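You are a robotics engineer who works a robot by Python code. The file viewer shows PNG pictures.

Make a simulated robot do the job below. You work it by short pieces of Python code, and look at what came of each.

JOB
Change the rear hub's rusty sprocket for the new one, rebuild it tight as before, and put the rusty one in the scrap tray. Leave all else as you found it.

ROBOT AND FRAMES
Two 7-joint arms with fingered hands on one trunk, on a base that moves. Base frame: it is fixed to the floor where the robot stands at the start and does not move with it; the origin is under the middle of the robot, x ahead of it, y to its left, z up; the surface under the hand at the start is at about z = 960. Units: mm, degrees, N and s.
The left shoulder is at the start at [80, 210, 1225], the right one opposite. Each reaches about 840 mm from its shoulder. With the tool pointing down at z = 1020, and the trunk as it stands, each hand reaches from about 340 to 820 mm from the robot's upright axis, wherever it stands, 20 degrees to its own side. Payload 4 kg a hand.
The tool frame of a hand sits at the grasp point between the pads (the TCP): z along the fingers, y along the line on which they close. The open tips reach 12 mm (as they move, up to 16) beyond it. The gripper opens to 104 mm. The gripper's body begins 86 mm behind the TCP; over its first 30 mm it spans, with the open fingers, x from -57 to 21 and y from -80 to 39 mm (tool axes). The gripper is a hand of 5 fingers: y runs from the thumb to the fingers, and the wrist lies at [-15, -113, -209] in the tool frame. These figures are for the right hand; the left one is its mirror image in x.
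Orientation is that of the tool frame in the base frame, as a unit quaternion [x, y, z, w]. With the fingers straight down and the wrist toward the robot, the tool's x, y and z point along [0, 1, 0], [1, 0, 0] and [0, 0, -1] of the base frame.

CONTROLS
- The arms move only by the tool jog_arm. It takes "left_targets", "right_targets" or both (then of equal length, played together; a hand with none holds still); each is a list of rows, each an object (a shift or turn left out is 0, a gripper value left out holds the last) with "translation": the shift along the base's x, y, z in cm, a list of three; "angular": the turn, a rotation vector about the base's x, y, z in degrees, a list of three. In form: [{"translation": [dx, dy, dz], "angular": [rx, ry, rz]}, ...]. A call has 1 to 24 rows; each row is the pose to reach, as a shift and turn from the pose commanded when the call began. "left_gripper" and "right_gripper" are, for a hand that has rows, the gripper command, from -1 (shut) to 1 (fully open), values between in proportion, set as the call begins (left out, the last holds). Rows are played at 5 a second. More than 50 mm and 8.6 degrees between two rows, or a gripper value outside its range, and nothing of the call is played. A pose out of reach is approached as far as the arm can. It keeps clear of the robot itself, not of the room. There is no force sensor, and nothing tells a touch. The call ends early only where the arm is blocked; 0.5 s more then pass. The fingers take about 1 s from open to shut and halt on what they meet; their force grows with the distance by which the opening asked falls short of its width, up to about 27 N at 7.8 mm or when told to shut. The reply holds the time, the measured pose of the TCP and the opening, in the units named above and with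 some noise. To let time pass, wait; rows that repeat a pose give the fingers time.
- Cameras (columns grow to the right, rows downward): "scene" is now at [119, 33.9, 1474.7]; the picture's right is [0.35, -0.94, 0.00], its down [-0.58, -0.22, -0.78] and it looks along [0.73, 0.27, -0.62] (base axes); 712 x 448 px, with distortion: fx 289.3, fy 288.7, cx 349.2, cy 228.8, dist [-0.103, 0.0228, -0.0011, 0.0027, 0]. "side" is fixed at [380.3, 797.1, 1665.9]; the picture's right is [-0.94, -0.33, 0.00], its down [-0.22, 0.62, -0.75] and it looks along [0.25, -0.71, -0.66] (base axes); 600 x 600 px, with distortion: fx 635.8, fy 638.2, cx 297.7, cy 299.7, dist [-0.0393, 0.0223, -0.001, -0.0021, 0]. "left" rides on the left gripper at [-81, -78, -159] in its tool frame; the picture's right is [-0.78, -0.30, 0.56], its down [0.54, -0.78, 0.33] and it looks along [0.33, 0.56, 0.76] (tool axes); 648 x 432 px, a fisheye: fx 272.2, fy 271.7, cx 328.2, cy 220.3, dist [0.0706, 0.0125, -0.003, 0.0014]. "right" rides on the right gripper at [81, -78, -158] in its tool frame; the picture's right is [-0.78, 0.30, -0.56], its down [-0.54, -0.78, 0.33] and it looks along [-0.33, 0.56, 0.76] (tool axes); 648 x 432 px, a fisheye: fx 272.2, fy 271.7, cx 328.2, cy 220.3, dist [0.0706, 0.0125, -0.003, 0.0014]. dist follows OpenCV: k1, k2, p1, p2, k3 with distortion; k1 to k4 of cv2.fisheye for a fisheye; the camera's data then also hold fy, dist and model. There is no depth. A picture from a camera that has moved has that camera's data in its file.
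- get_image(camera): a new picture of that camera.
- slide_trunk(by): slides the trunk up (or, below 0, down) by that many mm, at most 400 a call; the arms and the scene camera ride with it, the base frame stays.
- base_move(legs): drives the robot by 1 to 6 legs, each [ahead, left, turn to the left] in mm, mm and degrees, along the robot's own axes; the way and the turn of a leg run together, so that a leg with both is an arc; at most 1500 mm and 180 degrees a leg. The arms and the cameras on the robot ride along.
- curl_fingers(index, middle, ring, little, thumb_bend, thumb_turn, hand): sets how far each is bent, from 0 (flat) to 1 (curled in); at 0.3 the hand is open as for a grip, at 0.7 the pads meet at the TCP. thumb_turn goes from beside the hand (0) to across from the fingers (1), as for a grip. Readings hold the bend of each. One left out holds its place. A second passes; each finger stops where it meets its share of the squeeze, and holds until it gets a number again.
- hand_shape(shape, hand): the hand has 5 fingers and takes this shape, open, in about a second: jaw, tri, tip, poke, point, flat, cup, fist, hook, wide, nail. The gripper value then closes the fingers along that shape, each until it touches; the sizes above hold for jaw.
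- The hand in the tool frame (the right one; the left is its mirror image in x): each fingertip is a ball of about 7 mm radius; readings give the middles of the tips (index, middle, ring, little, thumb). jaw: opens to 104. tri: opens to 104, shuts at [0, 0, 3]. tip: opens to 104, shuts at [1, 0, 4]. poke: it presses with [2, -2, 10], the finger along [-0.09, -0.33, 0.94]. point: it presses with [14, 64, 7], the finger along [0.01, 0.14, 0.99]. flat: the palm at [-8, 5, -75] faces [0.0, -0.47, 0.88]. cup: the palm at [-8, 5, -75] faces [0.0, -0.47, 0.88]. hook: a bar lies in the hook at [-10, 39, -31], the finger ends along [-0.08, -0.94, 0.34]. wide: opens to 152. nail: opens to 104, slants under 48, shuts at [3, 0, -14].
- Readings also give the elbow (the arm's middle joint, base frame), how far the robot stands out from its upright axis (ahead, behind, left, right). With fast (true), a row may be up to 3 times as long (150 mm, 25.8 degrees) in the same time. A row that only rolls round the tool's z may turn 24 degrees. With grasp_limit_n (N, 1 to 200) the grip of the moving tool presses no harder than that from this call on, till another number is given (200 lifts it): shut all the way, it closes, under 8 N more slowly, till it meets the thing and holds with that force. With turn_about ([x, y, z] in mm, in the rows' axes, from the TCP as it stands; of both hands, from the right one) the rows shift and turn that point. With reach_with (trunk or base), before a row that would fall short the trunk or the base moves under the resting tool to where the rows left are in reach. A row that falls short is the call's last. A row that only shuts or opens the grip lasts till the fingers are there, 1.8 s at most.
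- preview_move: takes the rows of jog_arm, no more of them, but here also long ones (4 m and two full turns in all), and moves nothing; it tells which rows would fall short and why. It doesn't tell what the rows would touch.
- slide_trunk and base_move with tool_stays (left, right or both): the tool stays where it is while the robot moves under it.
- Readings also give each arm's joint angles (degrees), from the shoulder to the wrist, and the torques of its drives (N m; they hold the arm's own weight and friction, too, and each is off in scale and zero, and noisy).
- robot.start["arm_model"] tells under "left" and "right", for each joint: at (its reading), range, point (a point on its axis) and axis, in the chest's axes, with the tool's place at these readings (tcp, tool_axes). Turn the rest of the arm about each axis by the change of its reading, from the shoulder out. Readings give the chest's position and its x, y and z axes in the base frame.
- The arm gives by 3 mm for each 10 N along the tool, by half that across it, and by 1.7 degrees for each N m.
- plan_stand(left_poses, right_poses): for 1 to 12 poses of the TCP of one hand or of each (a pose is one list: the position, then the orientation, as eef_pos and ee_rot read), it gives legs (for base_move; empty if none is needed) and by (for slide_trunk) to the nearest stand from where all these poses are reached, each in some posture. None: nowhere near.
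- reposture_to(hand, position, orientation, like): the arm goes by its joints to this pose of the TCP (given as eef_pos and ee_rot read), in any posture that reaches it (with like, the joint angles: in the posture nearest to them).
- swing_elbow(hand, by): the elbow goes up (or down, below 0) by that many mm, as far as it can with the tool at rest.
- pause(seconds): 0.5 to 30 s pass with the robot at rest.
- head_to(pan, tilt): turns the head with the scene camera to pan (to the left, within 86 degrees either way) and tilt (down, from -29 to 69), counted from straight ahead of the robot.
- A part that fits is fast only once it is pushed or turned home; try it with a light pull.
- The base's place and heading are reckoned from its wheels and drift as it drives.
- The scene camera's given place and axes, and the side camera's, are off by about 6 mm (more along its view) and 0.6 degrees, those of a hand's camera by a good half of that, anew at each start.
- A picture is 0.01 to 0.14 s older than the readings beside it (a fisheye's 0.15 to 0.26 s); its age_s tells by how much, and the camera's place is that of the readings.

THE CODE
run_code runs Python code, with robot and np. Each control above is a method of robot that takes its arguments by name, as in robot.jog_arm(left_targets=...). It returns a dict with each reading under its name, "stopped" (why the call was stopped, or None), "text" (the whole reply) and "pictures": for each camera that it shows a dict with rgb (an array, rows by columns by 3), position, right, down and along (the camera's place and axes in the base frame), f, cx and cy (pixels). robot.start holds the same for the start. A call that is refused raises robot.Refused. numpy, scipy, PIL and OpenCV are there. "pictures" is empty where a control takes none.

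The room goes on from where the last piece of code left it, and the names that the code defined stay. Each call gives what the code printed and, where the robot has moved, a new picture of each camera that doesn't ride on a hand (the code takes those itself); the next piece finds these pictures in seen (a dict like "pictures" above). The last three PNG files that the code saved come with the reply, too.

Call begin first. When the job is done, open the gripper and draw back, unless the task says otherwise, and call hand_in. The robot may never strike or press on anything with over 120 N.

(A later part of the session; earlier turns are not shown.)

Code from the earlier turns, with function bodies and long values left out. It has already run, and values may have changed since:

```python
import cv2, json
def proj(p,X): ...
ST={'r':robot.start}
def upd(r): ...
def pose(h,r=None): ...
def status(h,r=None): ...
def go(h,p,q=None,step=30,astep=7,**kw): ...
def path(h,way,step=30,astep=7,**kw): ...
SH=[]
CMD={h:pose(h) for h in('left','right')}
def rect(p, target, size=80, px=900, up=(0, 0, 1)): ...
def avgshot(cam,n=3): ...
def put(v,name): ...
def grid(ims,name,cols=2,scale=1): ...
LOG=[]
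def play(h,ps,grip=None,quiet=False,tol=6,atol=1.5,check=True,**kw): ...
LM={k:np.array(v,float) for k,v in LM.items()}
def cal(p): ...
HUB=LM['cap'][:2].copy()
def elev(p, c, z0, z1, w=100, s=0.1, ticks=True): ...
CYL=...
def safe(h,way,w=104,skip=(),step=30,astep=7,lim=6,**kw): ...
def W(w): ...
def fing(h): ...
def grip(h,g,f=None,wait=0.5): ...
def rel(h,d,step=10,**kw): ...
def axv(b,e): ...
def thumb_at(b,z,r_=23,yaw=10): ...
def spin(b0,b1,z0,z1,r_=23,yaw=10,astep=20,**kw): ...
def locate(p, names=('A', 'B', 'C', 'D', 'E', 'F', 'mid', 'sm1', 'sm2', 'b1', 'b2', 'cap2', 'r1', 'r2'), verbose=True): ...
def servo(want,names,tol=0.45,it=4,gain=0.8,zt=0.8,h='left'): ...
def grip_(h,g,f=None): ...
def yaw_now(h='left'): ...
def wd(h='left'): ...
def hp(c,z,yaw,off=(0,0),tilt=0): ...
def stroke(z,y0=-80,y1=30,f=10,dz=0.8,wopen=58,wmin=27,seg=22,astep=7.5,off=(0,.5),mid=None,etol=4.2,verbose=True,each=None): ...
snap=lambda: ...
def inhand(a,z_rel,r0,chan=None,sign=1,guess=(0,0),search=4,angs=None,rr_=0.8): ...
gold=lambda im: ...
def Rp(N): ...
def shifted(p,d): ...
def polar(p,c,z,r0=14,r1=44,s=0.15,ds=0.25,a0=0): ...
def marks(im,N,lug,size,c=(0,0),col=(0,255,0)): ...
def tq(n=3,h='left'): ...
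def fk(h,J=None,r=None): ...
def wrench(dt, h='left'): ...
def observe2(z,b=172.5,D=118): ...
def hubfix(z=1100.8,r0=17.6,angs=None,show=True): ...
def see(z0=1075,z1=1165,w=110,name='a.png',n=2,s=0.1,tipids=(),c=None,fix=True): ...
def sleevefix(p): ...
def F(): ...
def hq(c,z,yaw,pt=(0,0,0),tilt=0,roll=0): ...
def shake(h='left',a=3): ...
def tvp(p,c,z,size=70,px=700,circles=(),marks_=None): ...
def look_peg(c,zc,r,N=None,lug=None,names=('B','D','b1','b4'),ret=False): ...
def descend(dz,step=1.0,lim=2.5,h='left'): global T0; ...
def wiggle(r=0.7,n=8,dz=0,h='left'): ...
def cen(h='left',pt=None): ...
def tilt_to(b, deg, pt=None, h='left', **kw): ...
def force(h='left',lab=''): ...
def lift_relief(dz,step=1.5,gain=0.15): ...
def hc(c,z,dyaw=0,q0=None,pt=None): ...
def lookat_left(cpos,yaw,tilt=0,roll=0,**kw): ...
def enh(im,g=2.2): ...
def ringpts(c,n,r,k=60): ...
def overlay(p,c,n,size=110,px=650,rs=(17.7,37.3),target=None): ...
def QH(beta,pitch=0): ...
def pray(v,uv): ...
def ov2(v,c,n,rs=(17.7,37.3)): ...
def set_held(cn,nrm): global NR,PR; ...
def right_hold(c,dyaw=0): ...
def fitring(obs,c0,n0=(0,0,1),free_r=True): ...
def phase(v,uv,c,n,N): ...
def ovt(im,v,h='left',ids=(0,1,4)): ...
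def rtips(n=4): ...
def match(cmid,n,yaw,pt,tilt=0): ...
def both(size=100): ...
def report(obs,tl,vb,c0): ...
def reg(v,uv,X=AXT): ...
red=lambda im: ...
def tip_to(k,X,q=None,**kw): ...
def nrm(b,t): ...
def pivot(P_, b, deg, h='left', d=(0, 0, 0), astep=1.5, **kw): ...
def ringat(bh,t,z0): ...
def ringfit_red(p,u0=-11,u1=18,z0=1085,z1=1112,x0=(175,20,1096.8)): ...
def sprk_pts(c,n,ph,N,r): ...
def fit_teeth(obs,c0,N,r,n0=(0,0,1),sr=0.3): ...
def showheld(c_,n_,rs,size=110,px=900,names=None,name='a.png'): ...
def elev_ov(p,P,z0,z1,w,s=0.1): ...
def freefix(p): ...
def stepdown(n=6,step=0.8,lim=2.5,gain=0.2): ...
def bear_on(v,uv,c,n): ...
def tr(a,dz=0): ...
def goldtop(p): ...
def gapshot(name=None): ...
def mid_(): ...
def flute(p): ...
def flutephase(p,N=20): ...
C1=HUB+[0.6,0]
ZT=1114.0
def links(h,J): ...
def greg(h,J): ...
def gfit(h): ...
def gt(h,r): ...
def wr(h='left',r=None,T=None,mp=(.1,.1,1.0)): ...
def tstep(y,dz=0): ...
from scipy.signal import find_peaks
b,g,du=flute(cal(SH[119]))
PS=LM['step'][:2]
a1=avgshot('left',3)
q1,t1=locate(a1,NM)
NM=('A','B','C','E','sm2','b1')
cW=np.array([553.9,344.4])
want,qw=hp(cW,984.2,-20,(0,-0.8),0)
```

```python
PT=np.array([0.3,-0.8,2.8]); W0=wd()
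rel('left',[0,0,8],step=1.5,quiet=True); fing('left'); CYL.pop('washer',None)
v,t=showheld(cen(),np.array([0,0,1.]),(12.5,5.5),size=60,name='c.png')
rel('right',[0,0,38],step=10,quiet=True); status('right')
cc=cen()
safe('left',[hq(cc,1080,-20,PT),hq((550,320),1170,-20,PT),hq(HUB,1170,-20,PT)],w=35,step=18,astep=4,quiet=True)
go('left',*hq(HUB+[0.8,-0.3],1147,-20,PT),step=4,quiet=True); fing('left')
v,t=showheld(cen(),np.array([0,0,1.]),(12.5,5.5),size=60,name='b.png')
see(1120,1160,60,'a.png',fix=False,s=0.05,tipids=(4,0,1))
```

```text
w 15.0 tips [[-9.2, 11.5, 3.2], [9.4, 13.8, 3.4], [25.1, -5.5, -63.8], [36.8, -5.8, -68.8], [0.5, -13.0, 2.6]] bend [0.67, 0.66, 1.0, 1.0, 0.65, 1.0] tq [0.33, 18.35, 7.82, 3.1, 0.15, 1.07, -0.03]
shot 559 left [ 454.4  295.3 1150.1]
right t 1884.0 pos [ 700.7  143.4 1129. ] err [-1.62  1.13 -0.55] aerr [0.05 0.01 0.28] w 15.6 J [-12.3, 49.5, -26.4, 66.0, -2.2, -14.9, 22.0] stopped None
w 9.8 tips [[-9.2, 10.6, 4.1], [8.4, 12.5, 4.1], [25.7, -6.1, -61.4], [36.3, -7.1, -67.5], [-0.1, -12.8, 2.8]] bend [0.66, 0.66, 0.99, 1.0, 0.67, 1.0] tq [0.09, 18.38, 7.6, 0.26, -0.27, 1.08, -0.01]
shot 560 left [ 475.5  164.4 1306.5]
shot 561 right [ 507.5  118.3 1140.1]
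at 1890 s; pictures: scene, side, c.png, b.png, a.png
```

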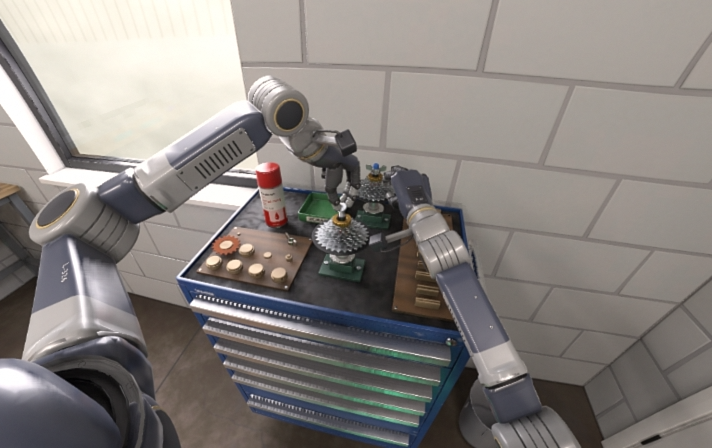

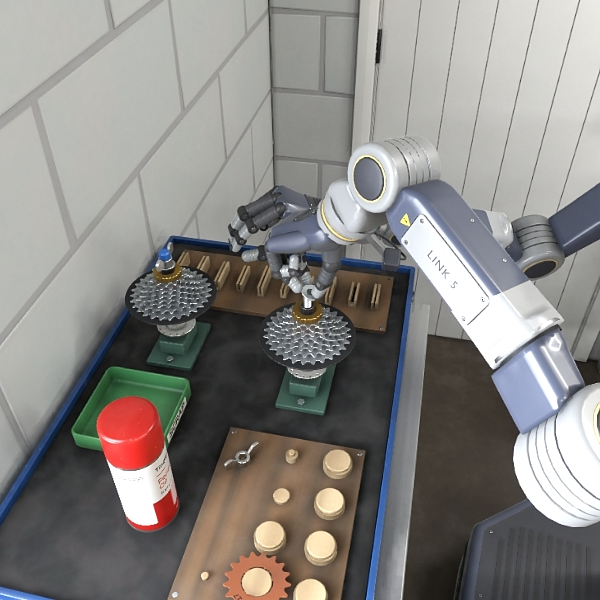

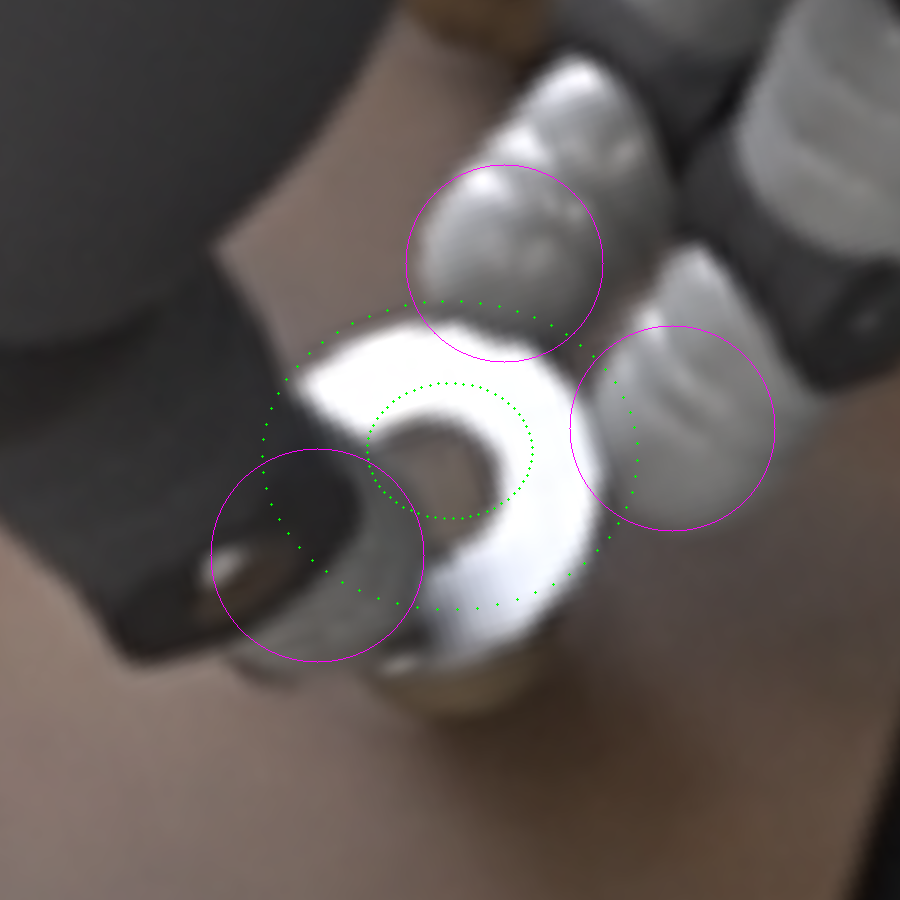

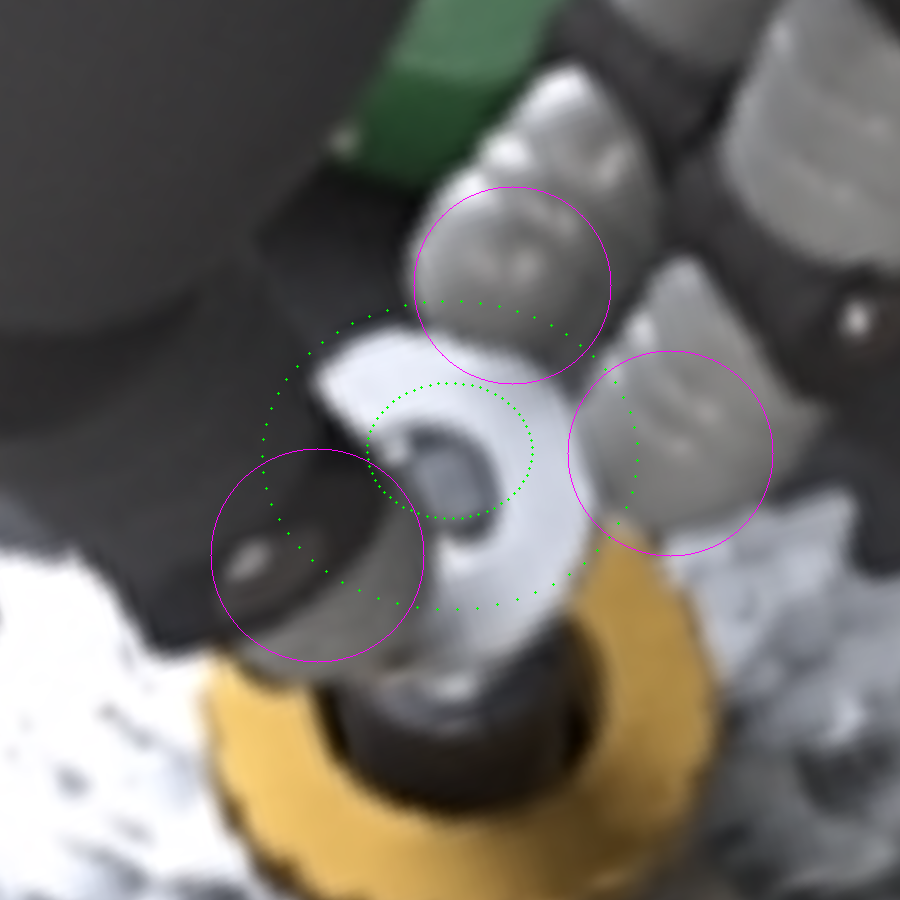

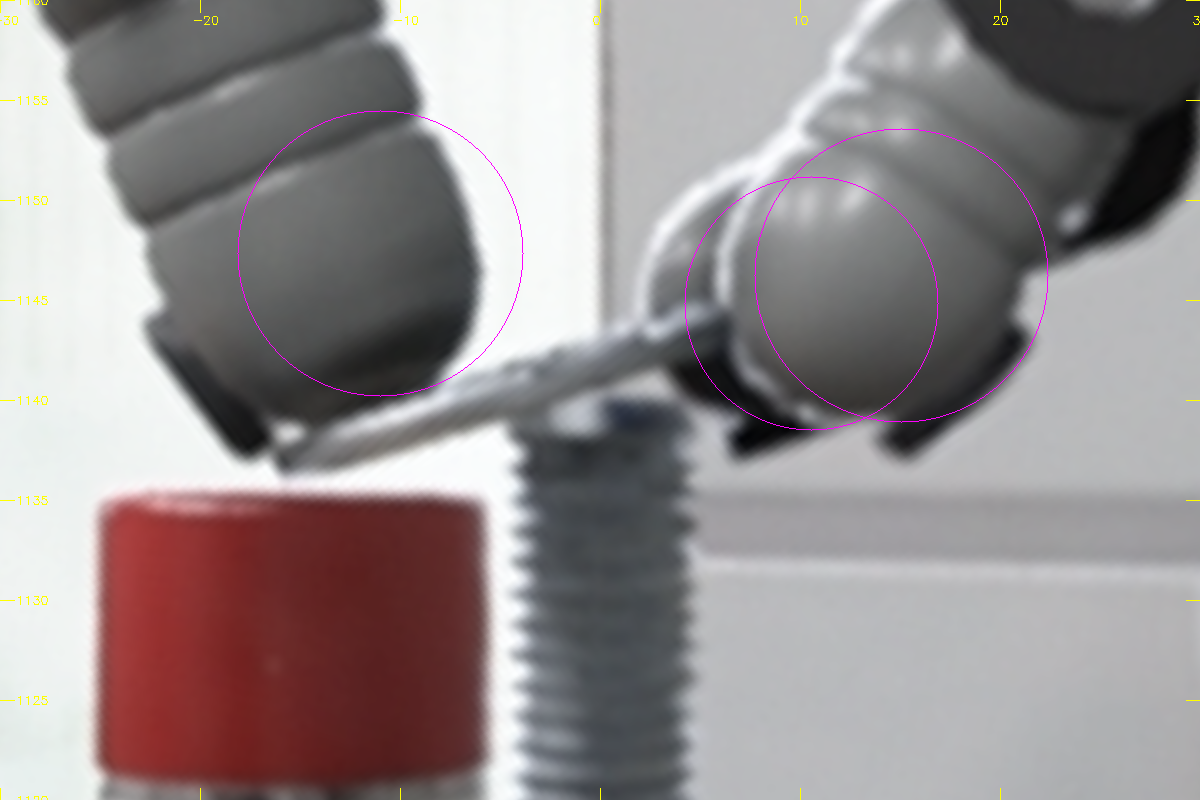

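```python
cr_,nr_=fitring([(v,np.array([(313,700),(335,760),(400,803),(460,815),(530,800),(590,750),(605,690)],float),11.0),(v,np.array([(205,705),(225,810),(280,880),(718,715),(700,810),(660,870),(690,610)],float),20.1)],np.r_[HUB,1110.7],free_r=False)
d=cr_-v['position']; Xr=v['position']+d*(1110.7-v['position'][2])/d[2]; print('ring seen at',Xr-np.r_[HUB,0],nr_)
vv=dict(v); vv['position']=v['position']-(Xr-np.r_[HUB,1110.7]); print('axle top px',proj(vv,[np.r_[HUB,1140.7]]))
cw_,nw_=fitring([(vv,np.array([(318,378),(350,340),(395,328),(545,385),(593,500),(555,600),(490,660)],float),12.5),(vv,np.array([(430,428),(475,448),(498,495),(485,530)],float),5.5)],np.r_[HUB+[-3,2],1141.5],n0=nrm(160,20),free_r=False)
d=cw_-vv['position']; Xw=vv['position']+d*(1142.2-vv['position'][2])/d[2]; print('washer',cw_-np.r_[HUB,0],'at z',Xw-np.r_[HUB,0],'u',(Xw[:2]-HUB)@axv(325,0)[:2],'tilt',np.degrees(np.arccos(nw_[2])),np.degrees(np.arctan2(nw_[1],nw_[0])))
im=ov2(vv,Xw,nw_,(12.5,5.5))
for uv in proj(vv,ringpts(np.r_[HUB,1140.7],np.array([0,0,1.]),4.7)): cv2.circle(im,tuple(np.round(uv).astype(int)),1,(255,255,0),-1)
put(im,'b.png'); print(wr().round(2))
```

```text
rms 0.40849675811912445 dr 2.0540770727983872e-05
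ring seen at [   3.22    0.22 1110.7 ] [ 0.05 -0.07  1.  ]
axle top px [[459.11 473.09]]
rms 0.2476477759081527 dr 0.0
washer [   1.59    3.75 1132.65] at z [  -4.01    0.69 1142.2 ] u -3.677427389643294 tilt 38.8266295520154 172.49060602920864
[-0.12  0.11  0.71 -0.    0.03 -0.01]
at 1890 s; pictures: b.png
```

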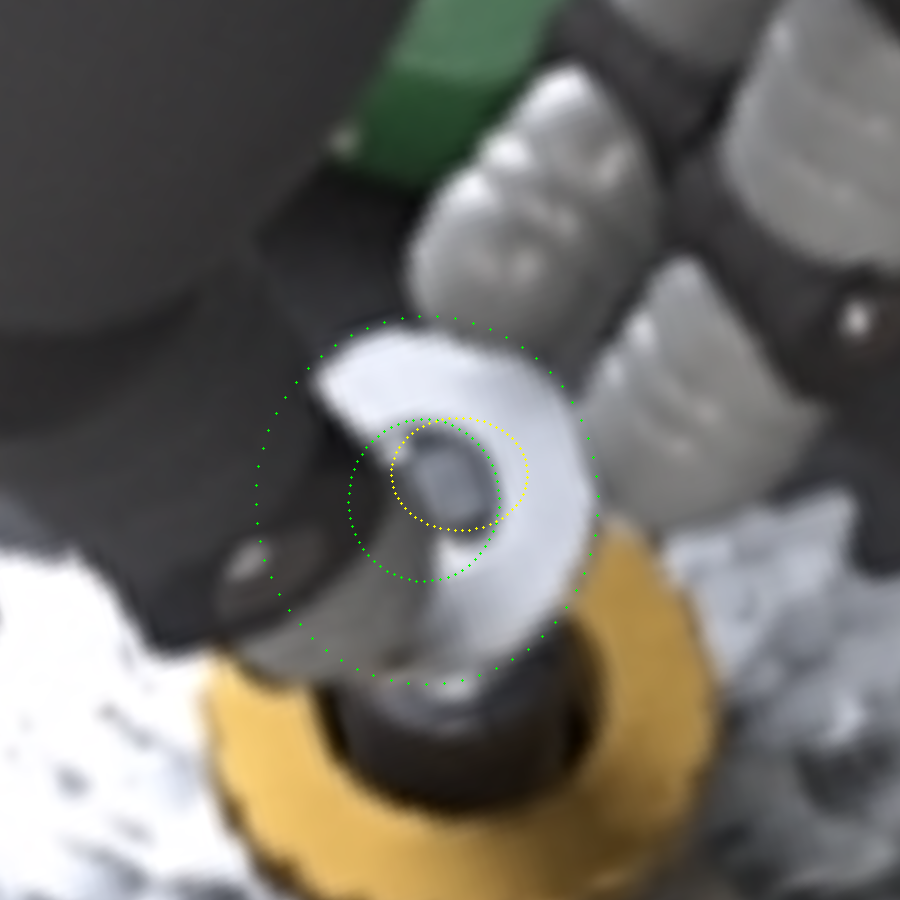

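```python
Pw=cen()+np.array([-2.3,0.8,-4.5]); PT=CMD['left'][1].inv().apply(Pw-CMD['left'][0]); print(PT)
ims=[]
for k in range(2):
    pivot(cen(),345,6,d=(2.0,-0.6,0.4),astep=1.5); upd(robot.pause(seconds=0.5)); print(wd(),wr().round(2)); ims.append(see(1125,1155,50,None,fix=False,s=0.065,n=2))
grid(ims,'a.png',2)
v,t=showheld(cen(),np.array([0,0,1.]),(),size=60,name='b.png')
```

```text
[ 0.27 -3.23  7.3 ]
9.8 [ 0.08 -0.    0.32  0.    0.01  0.  ]
shot 562 right [ 507.4  118.3 1140.1]
10.9 [ 0.16 -0.2  -0.41 -0.01  0.   -0.01]
shot 563 right [ 507.5  118.3 1140.1]
shot 564 left [ 515.9  153.5 1320.3]
at 1894 s; pictures: scene, side, a.png, b.png
```

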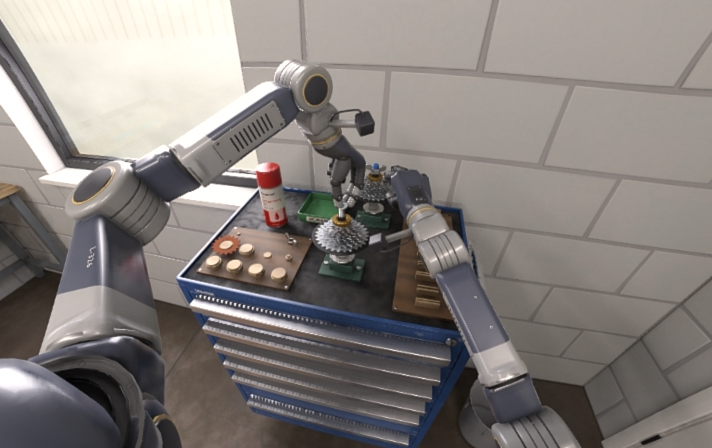

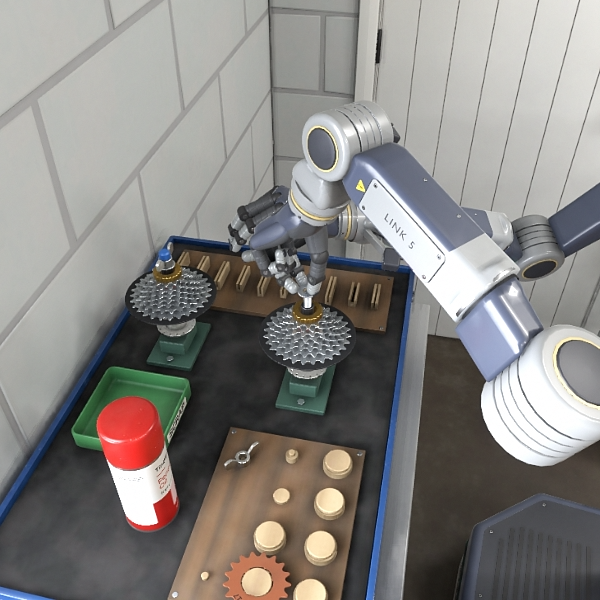

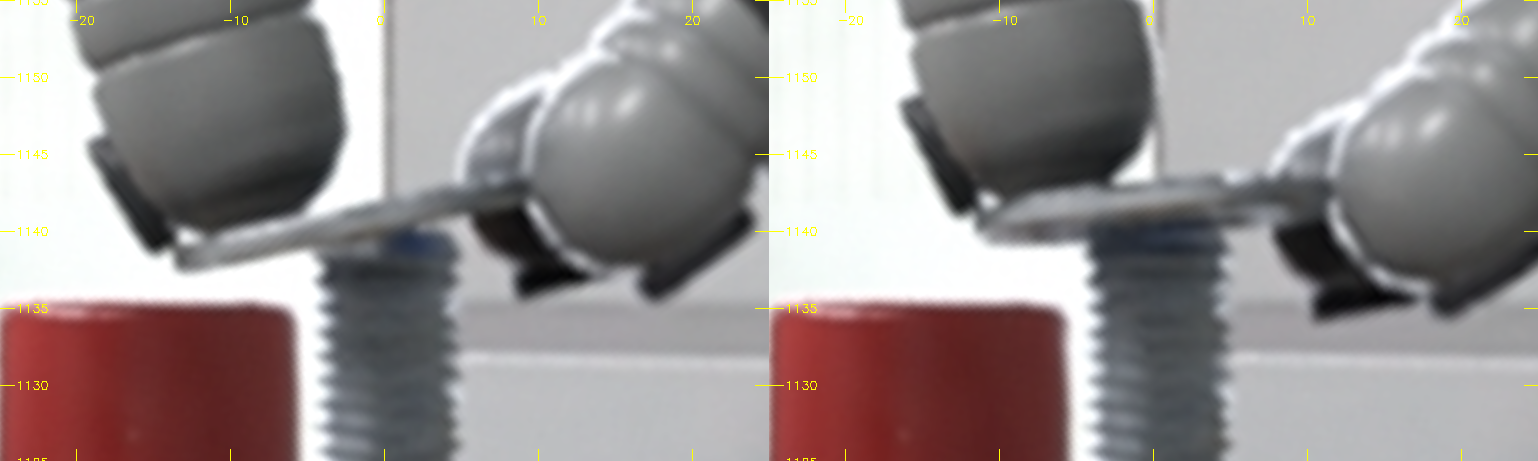

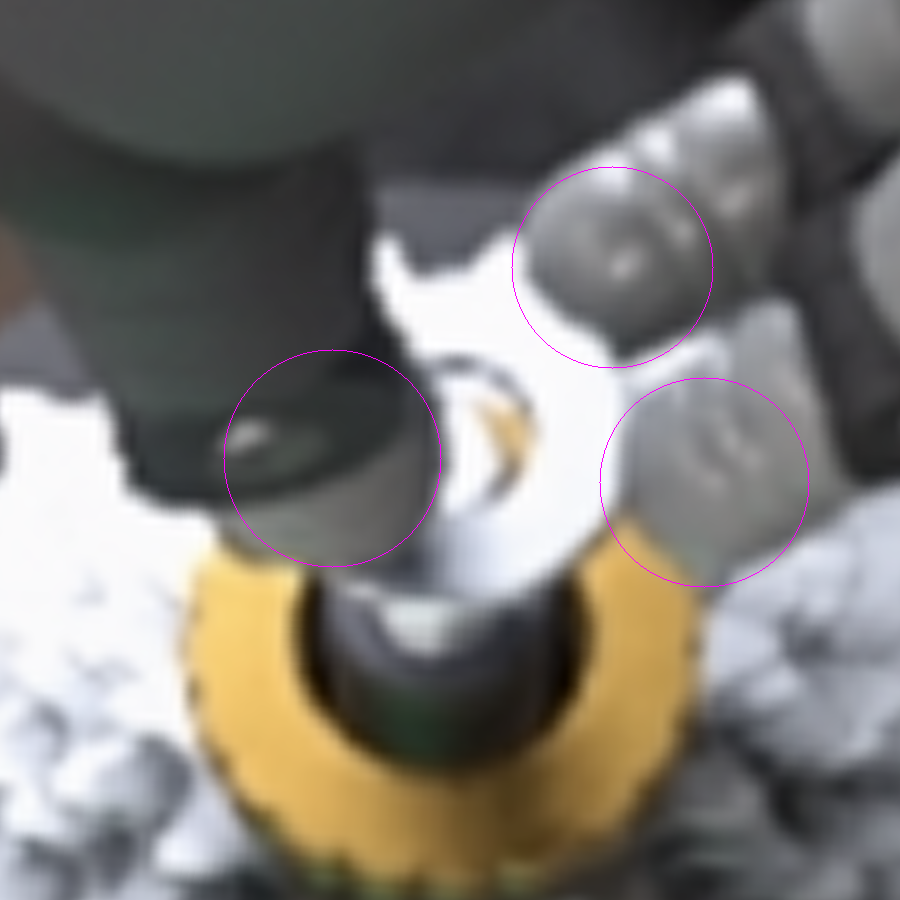

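```python
ims=[]
for d in ([-0.8,-0.2,-0.3],[0,0,-0.8],[0,0,-0.8]):
    rel('left',d,quiet=True); upd(robot.pause(seconds=0.5)); print(wd(),wr().round(2)); ims.append(see(1125,1155,50,None,fix=False,s=0.065,n=2))
    if wr()[2]<-2: break
grid(ims,'a.png',2)
v,t=showheld(cen(),np.array([0,0,1.]),(),size=60,name='b.png')
```

```text
10.2 [ 0.09 -0.18 -0.14  0.01 -0.   -0.04]
shot 565 right [ 507.5  118.3 1140.1]
10.2 [ 0.47 -0.19  0.24 -0.03  0.01 -0.02]
shot 566 right [ 507.4  118.4 1140. ]
9.6 [ 0.45 -0.27  0.47  0.    0.01 -0.01]
shot 567 right [ 507.5  118.3 1140.2]
shot 568 left [ 516.2  152.9 1319.9]
at 1897 s; pictures: scene, side, a.png, b.png
```

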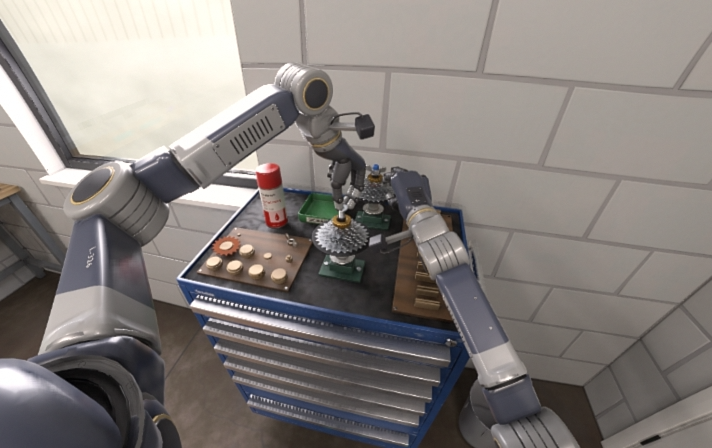

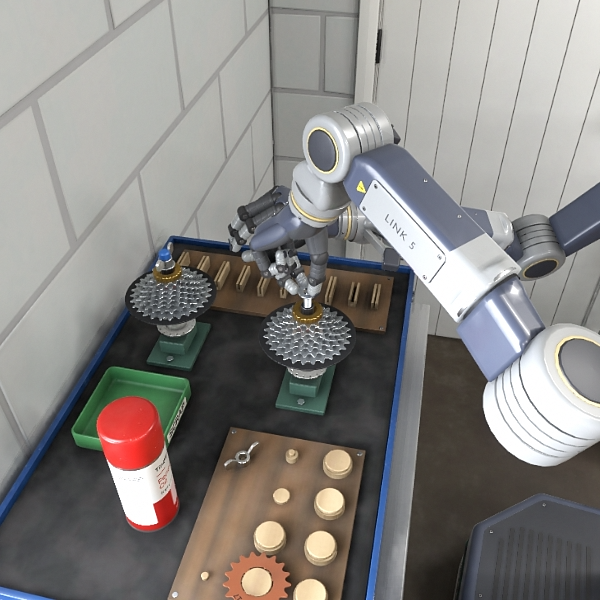

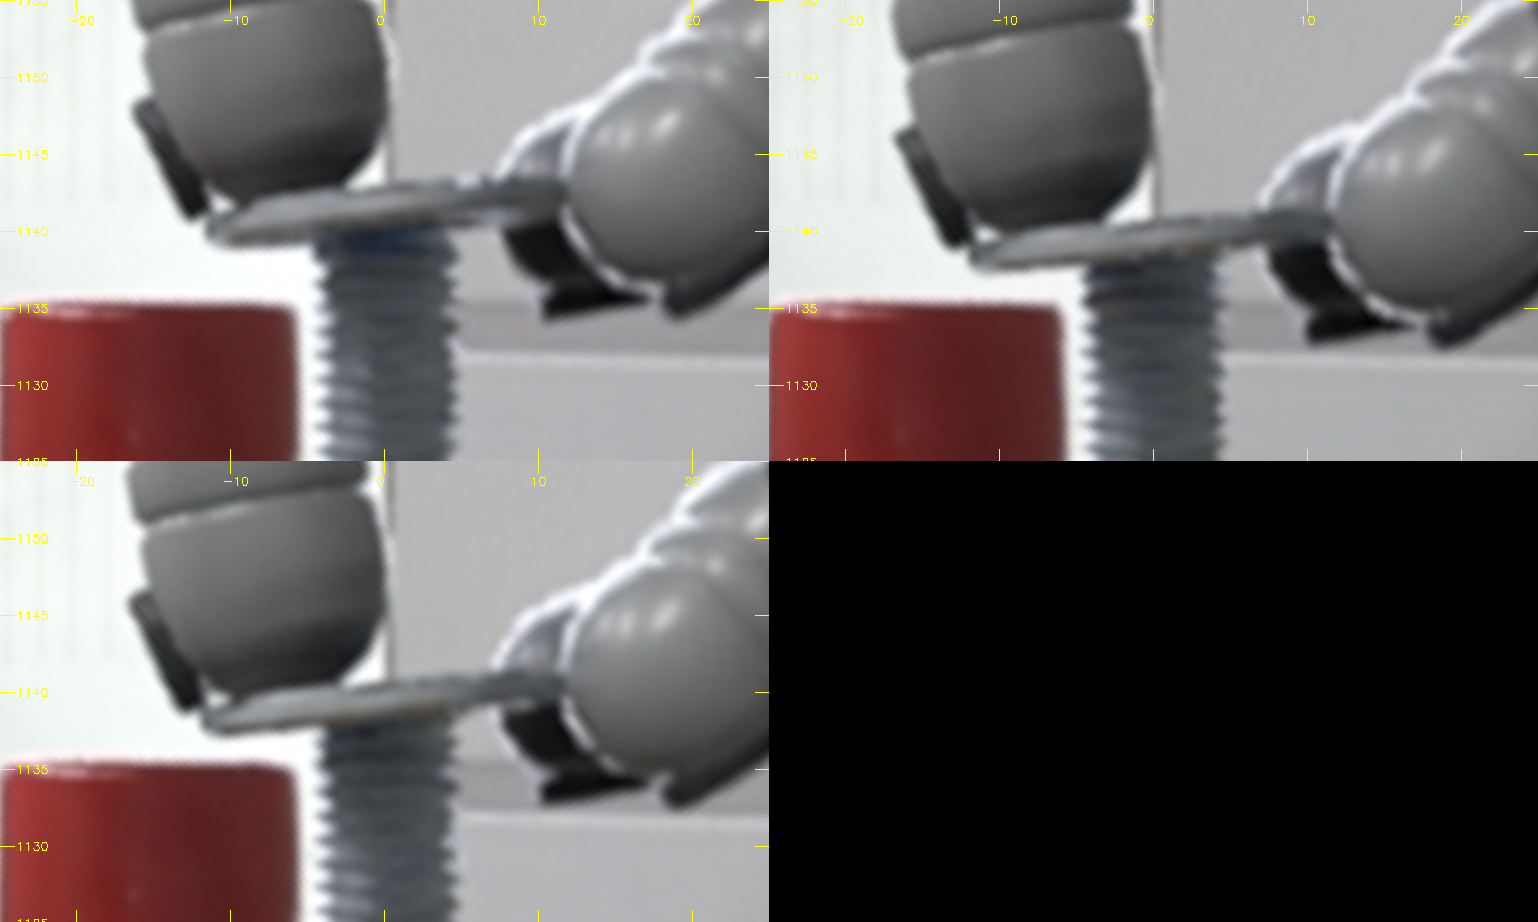

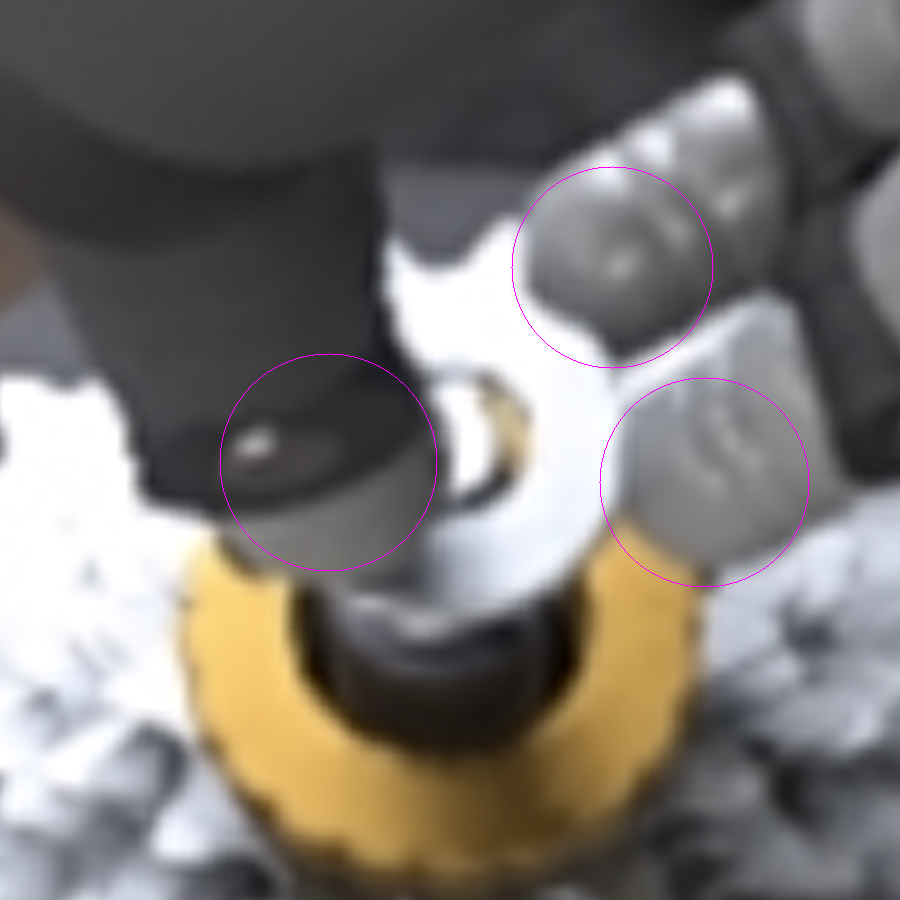

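```python
import inspect
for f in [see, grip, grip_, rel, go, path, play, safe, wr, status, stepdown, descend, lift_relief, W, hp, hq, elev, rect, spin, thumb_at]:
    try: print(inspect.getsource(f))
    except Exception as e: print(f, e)
status()
```

```text
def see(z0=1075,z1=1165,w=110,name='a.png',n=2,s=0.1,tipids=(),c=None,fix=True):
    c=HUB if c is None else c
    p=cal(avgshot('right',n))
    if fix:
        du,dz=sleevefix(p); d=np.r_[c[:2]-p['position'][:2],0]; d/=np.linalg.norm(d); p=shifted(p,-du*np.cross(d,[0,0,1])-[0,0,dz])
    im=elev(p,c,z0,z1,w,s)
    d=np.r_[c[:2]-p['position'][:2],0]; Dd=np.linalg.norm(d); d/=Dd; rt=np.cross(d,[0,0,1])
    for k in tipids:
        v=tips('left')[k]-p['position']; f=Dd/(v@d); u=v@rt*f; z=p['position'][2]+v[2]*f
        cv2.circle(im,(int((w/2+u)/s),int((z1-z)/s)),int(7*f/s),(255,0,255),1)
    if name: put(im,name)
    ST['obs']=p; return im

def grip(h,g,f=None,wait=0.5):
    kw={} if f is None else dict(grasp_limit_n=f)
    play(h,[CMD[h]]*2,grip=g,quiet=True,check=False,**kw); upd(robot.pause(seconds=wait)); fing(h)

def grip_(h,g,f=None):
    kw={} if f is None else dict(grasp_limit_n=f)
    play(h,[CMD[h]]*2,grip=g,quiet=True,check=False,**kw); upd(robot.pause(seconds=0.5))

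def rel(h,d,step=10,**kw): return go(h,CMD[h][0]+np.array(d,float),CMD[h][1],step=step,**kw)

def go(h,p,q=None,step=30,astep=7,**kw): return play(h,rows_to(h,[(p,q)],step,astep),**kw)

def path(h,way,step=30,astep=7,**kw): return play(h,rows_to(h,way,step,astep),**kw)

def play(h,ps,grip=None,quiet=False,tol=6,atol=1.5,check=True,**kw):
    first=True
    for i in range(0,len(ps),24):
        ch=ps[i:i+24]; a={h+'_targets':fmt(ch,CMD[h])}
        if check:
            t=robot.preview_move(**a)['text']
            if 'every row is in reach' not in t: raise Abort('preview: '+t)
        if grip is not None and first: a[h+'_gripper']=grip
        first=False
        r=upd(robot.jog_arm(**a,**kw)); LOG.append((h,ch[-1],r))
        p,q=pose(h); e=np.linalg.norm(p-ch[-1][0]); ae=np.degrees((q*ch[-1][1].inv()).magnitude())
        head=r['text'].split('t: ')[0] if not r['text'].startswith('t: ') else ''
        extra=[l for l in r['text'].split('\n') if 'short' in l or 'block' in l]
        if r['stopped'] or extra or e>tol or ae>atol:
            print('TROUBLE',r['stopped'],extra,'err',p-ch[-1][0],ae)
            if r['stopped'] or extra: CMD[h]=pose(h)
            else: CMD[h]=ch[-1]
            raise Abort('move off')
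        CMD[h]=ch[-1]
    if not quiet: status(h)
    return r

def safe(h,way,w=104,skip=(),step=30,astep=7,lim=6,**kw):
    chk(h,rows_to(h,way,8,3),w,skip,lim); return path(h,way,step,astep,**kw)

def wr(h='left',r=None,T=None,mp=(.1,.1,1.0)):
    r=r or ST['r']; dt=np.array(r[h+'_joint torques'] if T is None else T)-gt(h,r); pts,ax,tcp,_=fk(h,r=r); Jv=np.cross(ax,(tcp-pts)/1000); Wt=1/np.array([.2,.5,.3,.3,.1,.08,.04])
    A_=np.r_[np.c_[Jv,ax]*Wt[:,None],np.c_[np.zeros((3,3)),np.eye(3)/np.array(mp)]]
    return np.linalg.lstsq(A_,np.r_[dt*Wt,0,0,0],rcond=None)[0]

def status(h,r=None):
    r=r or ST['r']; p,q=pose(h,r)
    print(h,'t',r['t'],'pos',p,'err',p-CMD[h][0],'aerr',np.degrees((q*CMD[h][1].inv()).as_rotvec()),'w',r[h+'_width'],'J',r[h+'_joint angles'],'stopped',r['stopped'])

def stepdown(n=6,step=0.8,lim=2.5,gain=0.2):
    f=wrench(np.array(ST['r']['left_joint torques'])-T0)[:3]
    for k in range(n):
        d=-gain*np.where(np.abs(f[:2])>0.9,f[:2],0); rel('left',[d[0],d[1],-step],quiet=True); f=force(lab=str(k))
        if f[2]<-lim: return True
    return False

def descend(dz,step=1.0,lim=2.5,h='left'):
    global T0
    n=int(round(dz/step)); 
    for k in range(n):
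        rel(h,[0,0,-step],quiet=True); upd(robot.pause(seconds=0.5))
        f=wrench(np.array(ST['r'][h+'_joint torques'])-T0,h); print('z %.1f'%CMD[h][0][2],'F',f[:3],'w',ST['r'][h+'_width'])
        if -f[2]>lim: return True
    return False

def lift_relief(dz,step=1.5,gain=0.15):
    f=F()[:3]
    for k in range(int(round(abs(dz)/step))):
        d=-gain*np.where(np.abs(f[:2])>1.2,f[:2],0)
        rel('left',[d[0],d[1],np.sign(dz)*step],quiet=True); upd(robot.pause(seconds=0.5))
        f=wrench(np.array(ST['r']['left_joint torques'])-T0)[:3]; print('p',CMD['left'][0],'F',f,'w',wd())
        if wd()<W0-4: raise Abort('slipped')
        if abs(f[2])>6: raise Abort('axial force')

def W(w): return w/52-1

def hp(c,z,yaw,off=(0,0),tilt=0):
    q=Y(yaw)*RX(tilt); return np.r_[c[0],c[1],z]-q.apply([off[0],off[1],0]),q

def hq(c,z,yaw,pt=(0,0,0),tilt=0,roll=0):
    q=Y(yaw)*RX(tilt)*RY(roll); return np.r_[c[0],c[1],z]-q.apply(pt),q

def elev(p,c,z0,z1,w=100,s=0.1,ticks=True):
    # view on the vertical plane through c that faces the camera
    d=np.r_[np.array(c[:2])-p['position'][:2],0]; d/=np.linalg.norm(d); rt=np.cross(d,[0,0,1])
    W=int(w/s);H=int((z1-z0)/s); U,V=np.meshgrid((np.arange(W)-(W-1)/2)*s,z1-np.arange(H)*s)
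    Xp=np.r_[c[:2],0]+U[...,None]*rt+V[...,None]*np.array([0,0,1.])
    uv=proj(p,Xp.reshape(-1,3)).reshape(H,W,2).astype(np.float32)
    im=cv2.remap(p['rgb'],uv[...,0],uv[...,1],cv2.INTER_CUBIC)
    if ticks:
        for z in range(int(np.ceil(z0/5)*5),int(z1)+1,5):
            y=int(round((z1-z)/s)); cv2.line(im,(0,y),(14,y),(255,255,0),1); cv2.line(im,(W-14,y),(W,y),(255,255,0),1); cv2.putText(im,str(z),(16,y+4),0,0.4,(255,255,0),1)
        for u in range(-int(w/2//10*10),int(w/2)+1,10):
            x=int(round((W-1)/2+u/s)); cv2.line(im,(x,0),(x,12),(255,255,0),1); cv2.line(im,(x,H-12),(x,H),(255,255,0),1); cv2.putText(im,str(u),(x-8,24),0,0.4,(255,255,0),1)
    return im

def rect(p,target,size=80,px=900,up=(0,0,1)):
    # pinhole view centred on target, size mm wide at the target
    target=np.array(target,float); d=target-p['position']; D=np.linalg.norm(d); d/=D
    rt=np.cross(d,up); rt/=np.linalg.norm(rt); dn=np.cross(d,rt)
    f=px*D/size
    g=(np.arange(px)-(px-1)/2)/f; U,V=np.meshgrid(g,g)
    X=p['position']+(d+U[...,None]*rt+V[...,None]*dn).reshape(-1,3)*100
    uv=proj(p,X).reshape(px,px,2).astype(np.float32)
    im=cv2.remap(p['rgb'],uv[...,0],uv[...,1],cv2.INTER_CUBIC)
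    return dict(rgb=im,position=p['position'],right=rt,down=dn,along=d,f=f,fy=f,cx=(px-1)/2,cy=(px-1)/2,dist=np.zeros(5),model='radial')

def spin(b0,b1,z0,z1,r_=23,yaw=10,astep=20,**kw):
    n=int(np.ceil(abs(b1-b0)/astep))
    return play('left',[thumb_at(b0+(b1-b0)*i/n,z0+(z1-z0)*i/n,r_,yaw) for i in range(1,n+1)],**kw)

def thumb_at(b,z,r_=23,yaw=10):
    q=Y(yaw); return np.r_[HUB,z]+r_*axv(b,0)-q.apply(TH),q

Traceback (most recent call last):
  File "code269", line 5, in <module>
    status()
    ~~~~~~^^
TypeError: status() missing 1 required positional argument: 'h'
at 1897 s; pictures: none, as the robot has not moved
```

```python
status('left'); status('right'); print(wr())
im=see(1105,1165,70,'a.png',n=3,s=0.08,tipids=(0,1,4),fix=False)
p=cal(avgshot('left',2)); put(rect(p,np.r_[HUB,1139],70,800)['rgb'],'b.png')
```

```text
left t 1897.2 pos [ 582.8  211.7 1146.4] err [-1.21 -0.12 -1.48] aerr [-0.05  0.07  0.1 ] w 9.6 J [40.1, 101.3, -71.9, 69.0, 90.4, -86.0, 11.4] stopped None
right t 1897.2 pos [ 700.9  143.5 1128.9] err [-1.42  1.23 -0.65] aerr [ 0.03 -0.03  0.14] w 15.6 J [-12.0, 49.8, -27.1, 66.1, -2.8, -15.1, 23.1] stopped None
[ 0.11  0.1   0.83 -0.03  0.01 -0.03]
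shot 569 right [ 507.4  118.3 1140.1]
shot 570 left [ 516.2  152.9 1319.9]
at 1897 s; pictures: a.png, b.png
```

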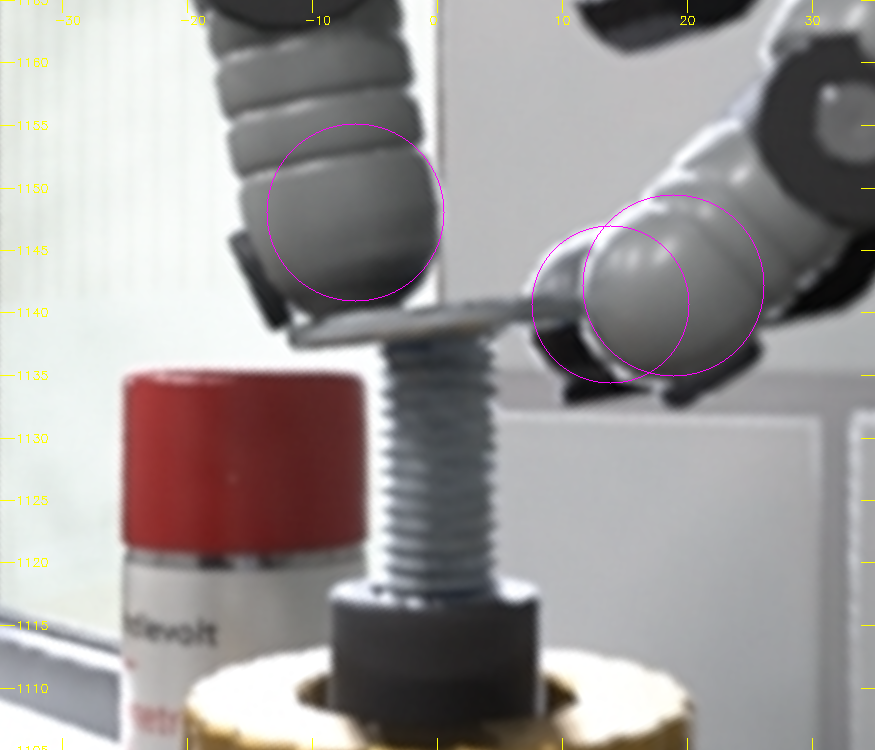

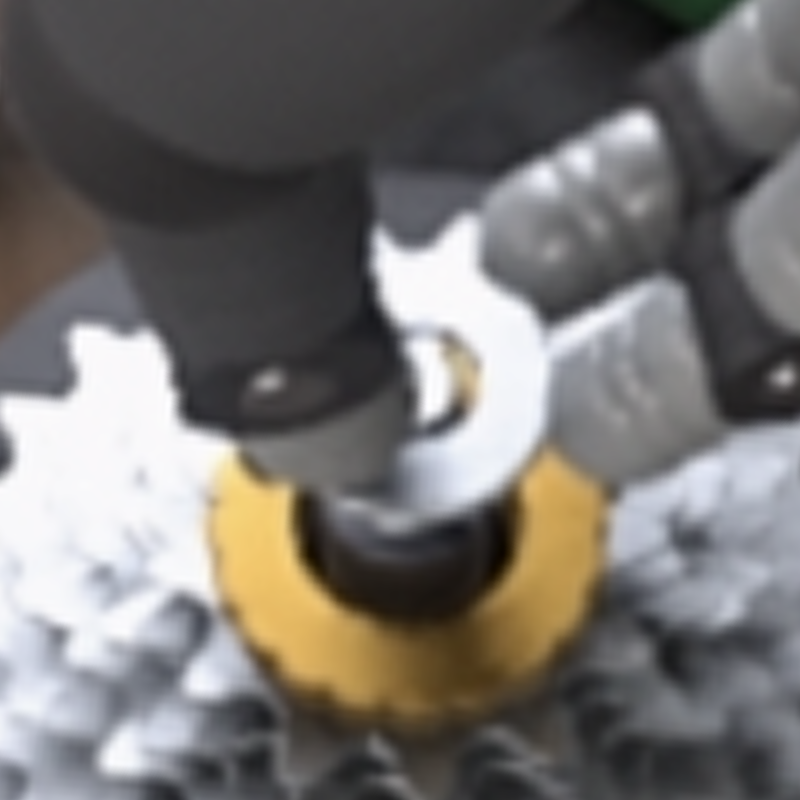

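```python
T0=tq(3)
rel('left',[0,0,-0.8],quiet=True); upd(robot.pause(seconds=0.5)); force(); print(wd(), pose('left')[0])
im=see(1125,1155,50,'a.png',n=3,s=0.06,tipids=(0,1,4),fix=False)
```

```text
c [ 579.66  213.55 1140.6 ] F [-0.08 -0.31 -0.16] w 9.5
9.5 [ 583.3  211.6 1146.3]
shot 571 right [ 507.4  118.4 1140.1]
at 1900 s; pictures: scene, side, a.png
```

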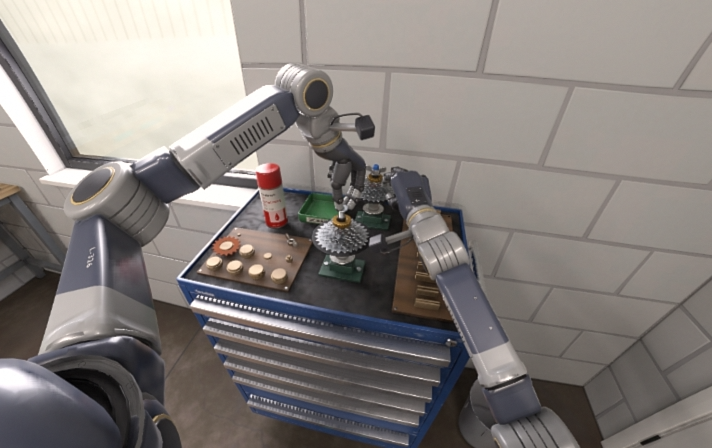

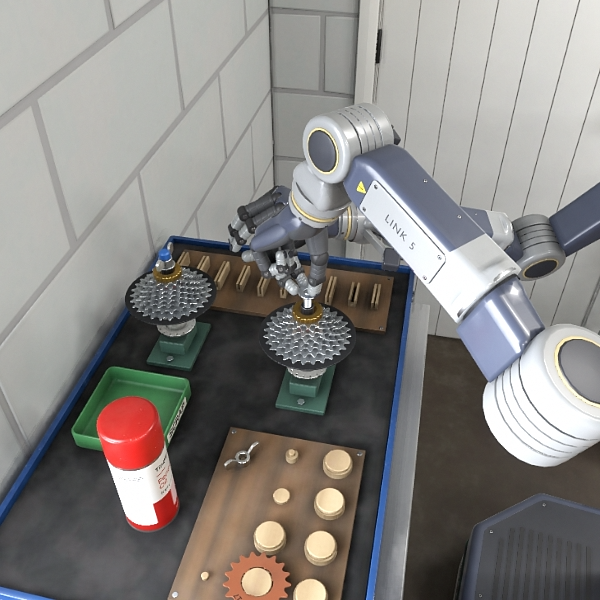

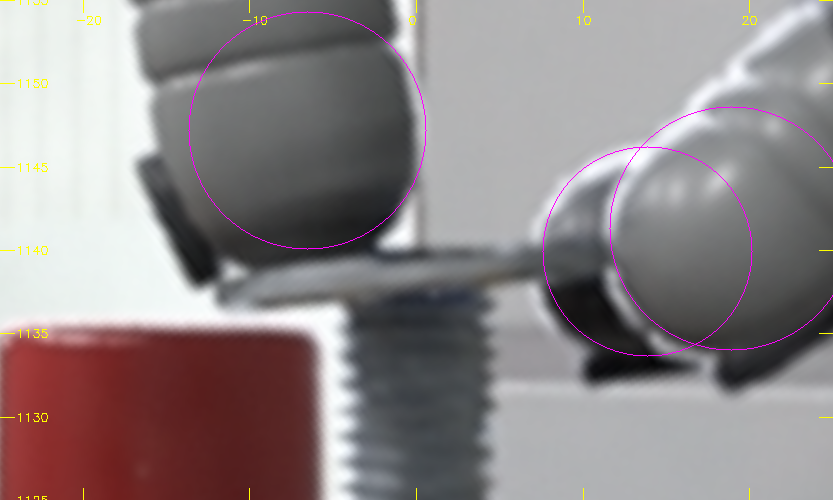

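```python
rel('left',[0,0,-0.6],quiet=True); upd(robot.pause(seconds=0.5)); force(); print(wd())
a=see(1110,1155,60,None,n=1,s=0.08,fix=False)
grip('left',W(20)); 
b=see(1110,1155,60,None,n=1,s=0.08,fix=False)
put(np.concatenate([a,b],1),'a.png')
```

```text
c [ 579.66  213.55 1140.  ] F [ 0.81 -0.38 -1.33] w 9.2
9.2
shot 572 right [ 507.8  118.2 1140.5]
w 19.2 tips [[-8.5, 17.6, 4.3], [8.2, 16.7, 3.3], [25.1, -7.6, -55.9], [37.1, -9.5, -62.4], [0.5, -17.3, 2.9]] bend [0.62, 0.62, 0.95, 0.97, 0.63, 1.0] tq [0.09, 20.32, 7.0, 0.29, -0.05, 0.78, -0.01]
shot 573 right [ 508.   118.2 1140.4]
at 1904 s; pictures: scene, side, a.png
```

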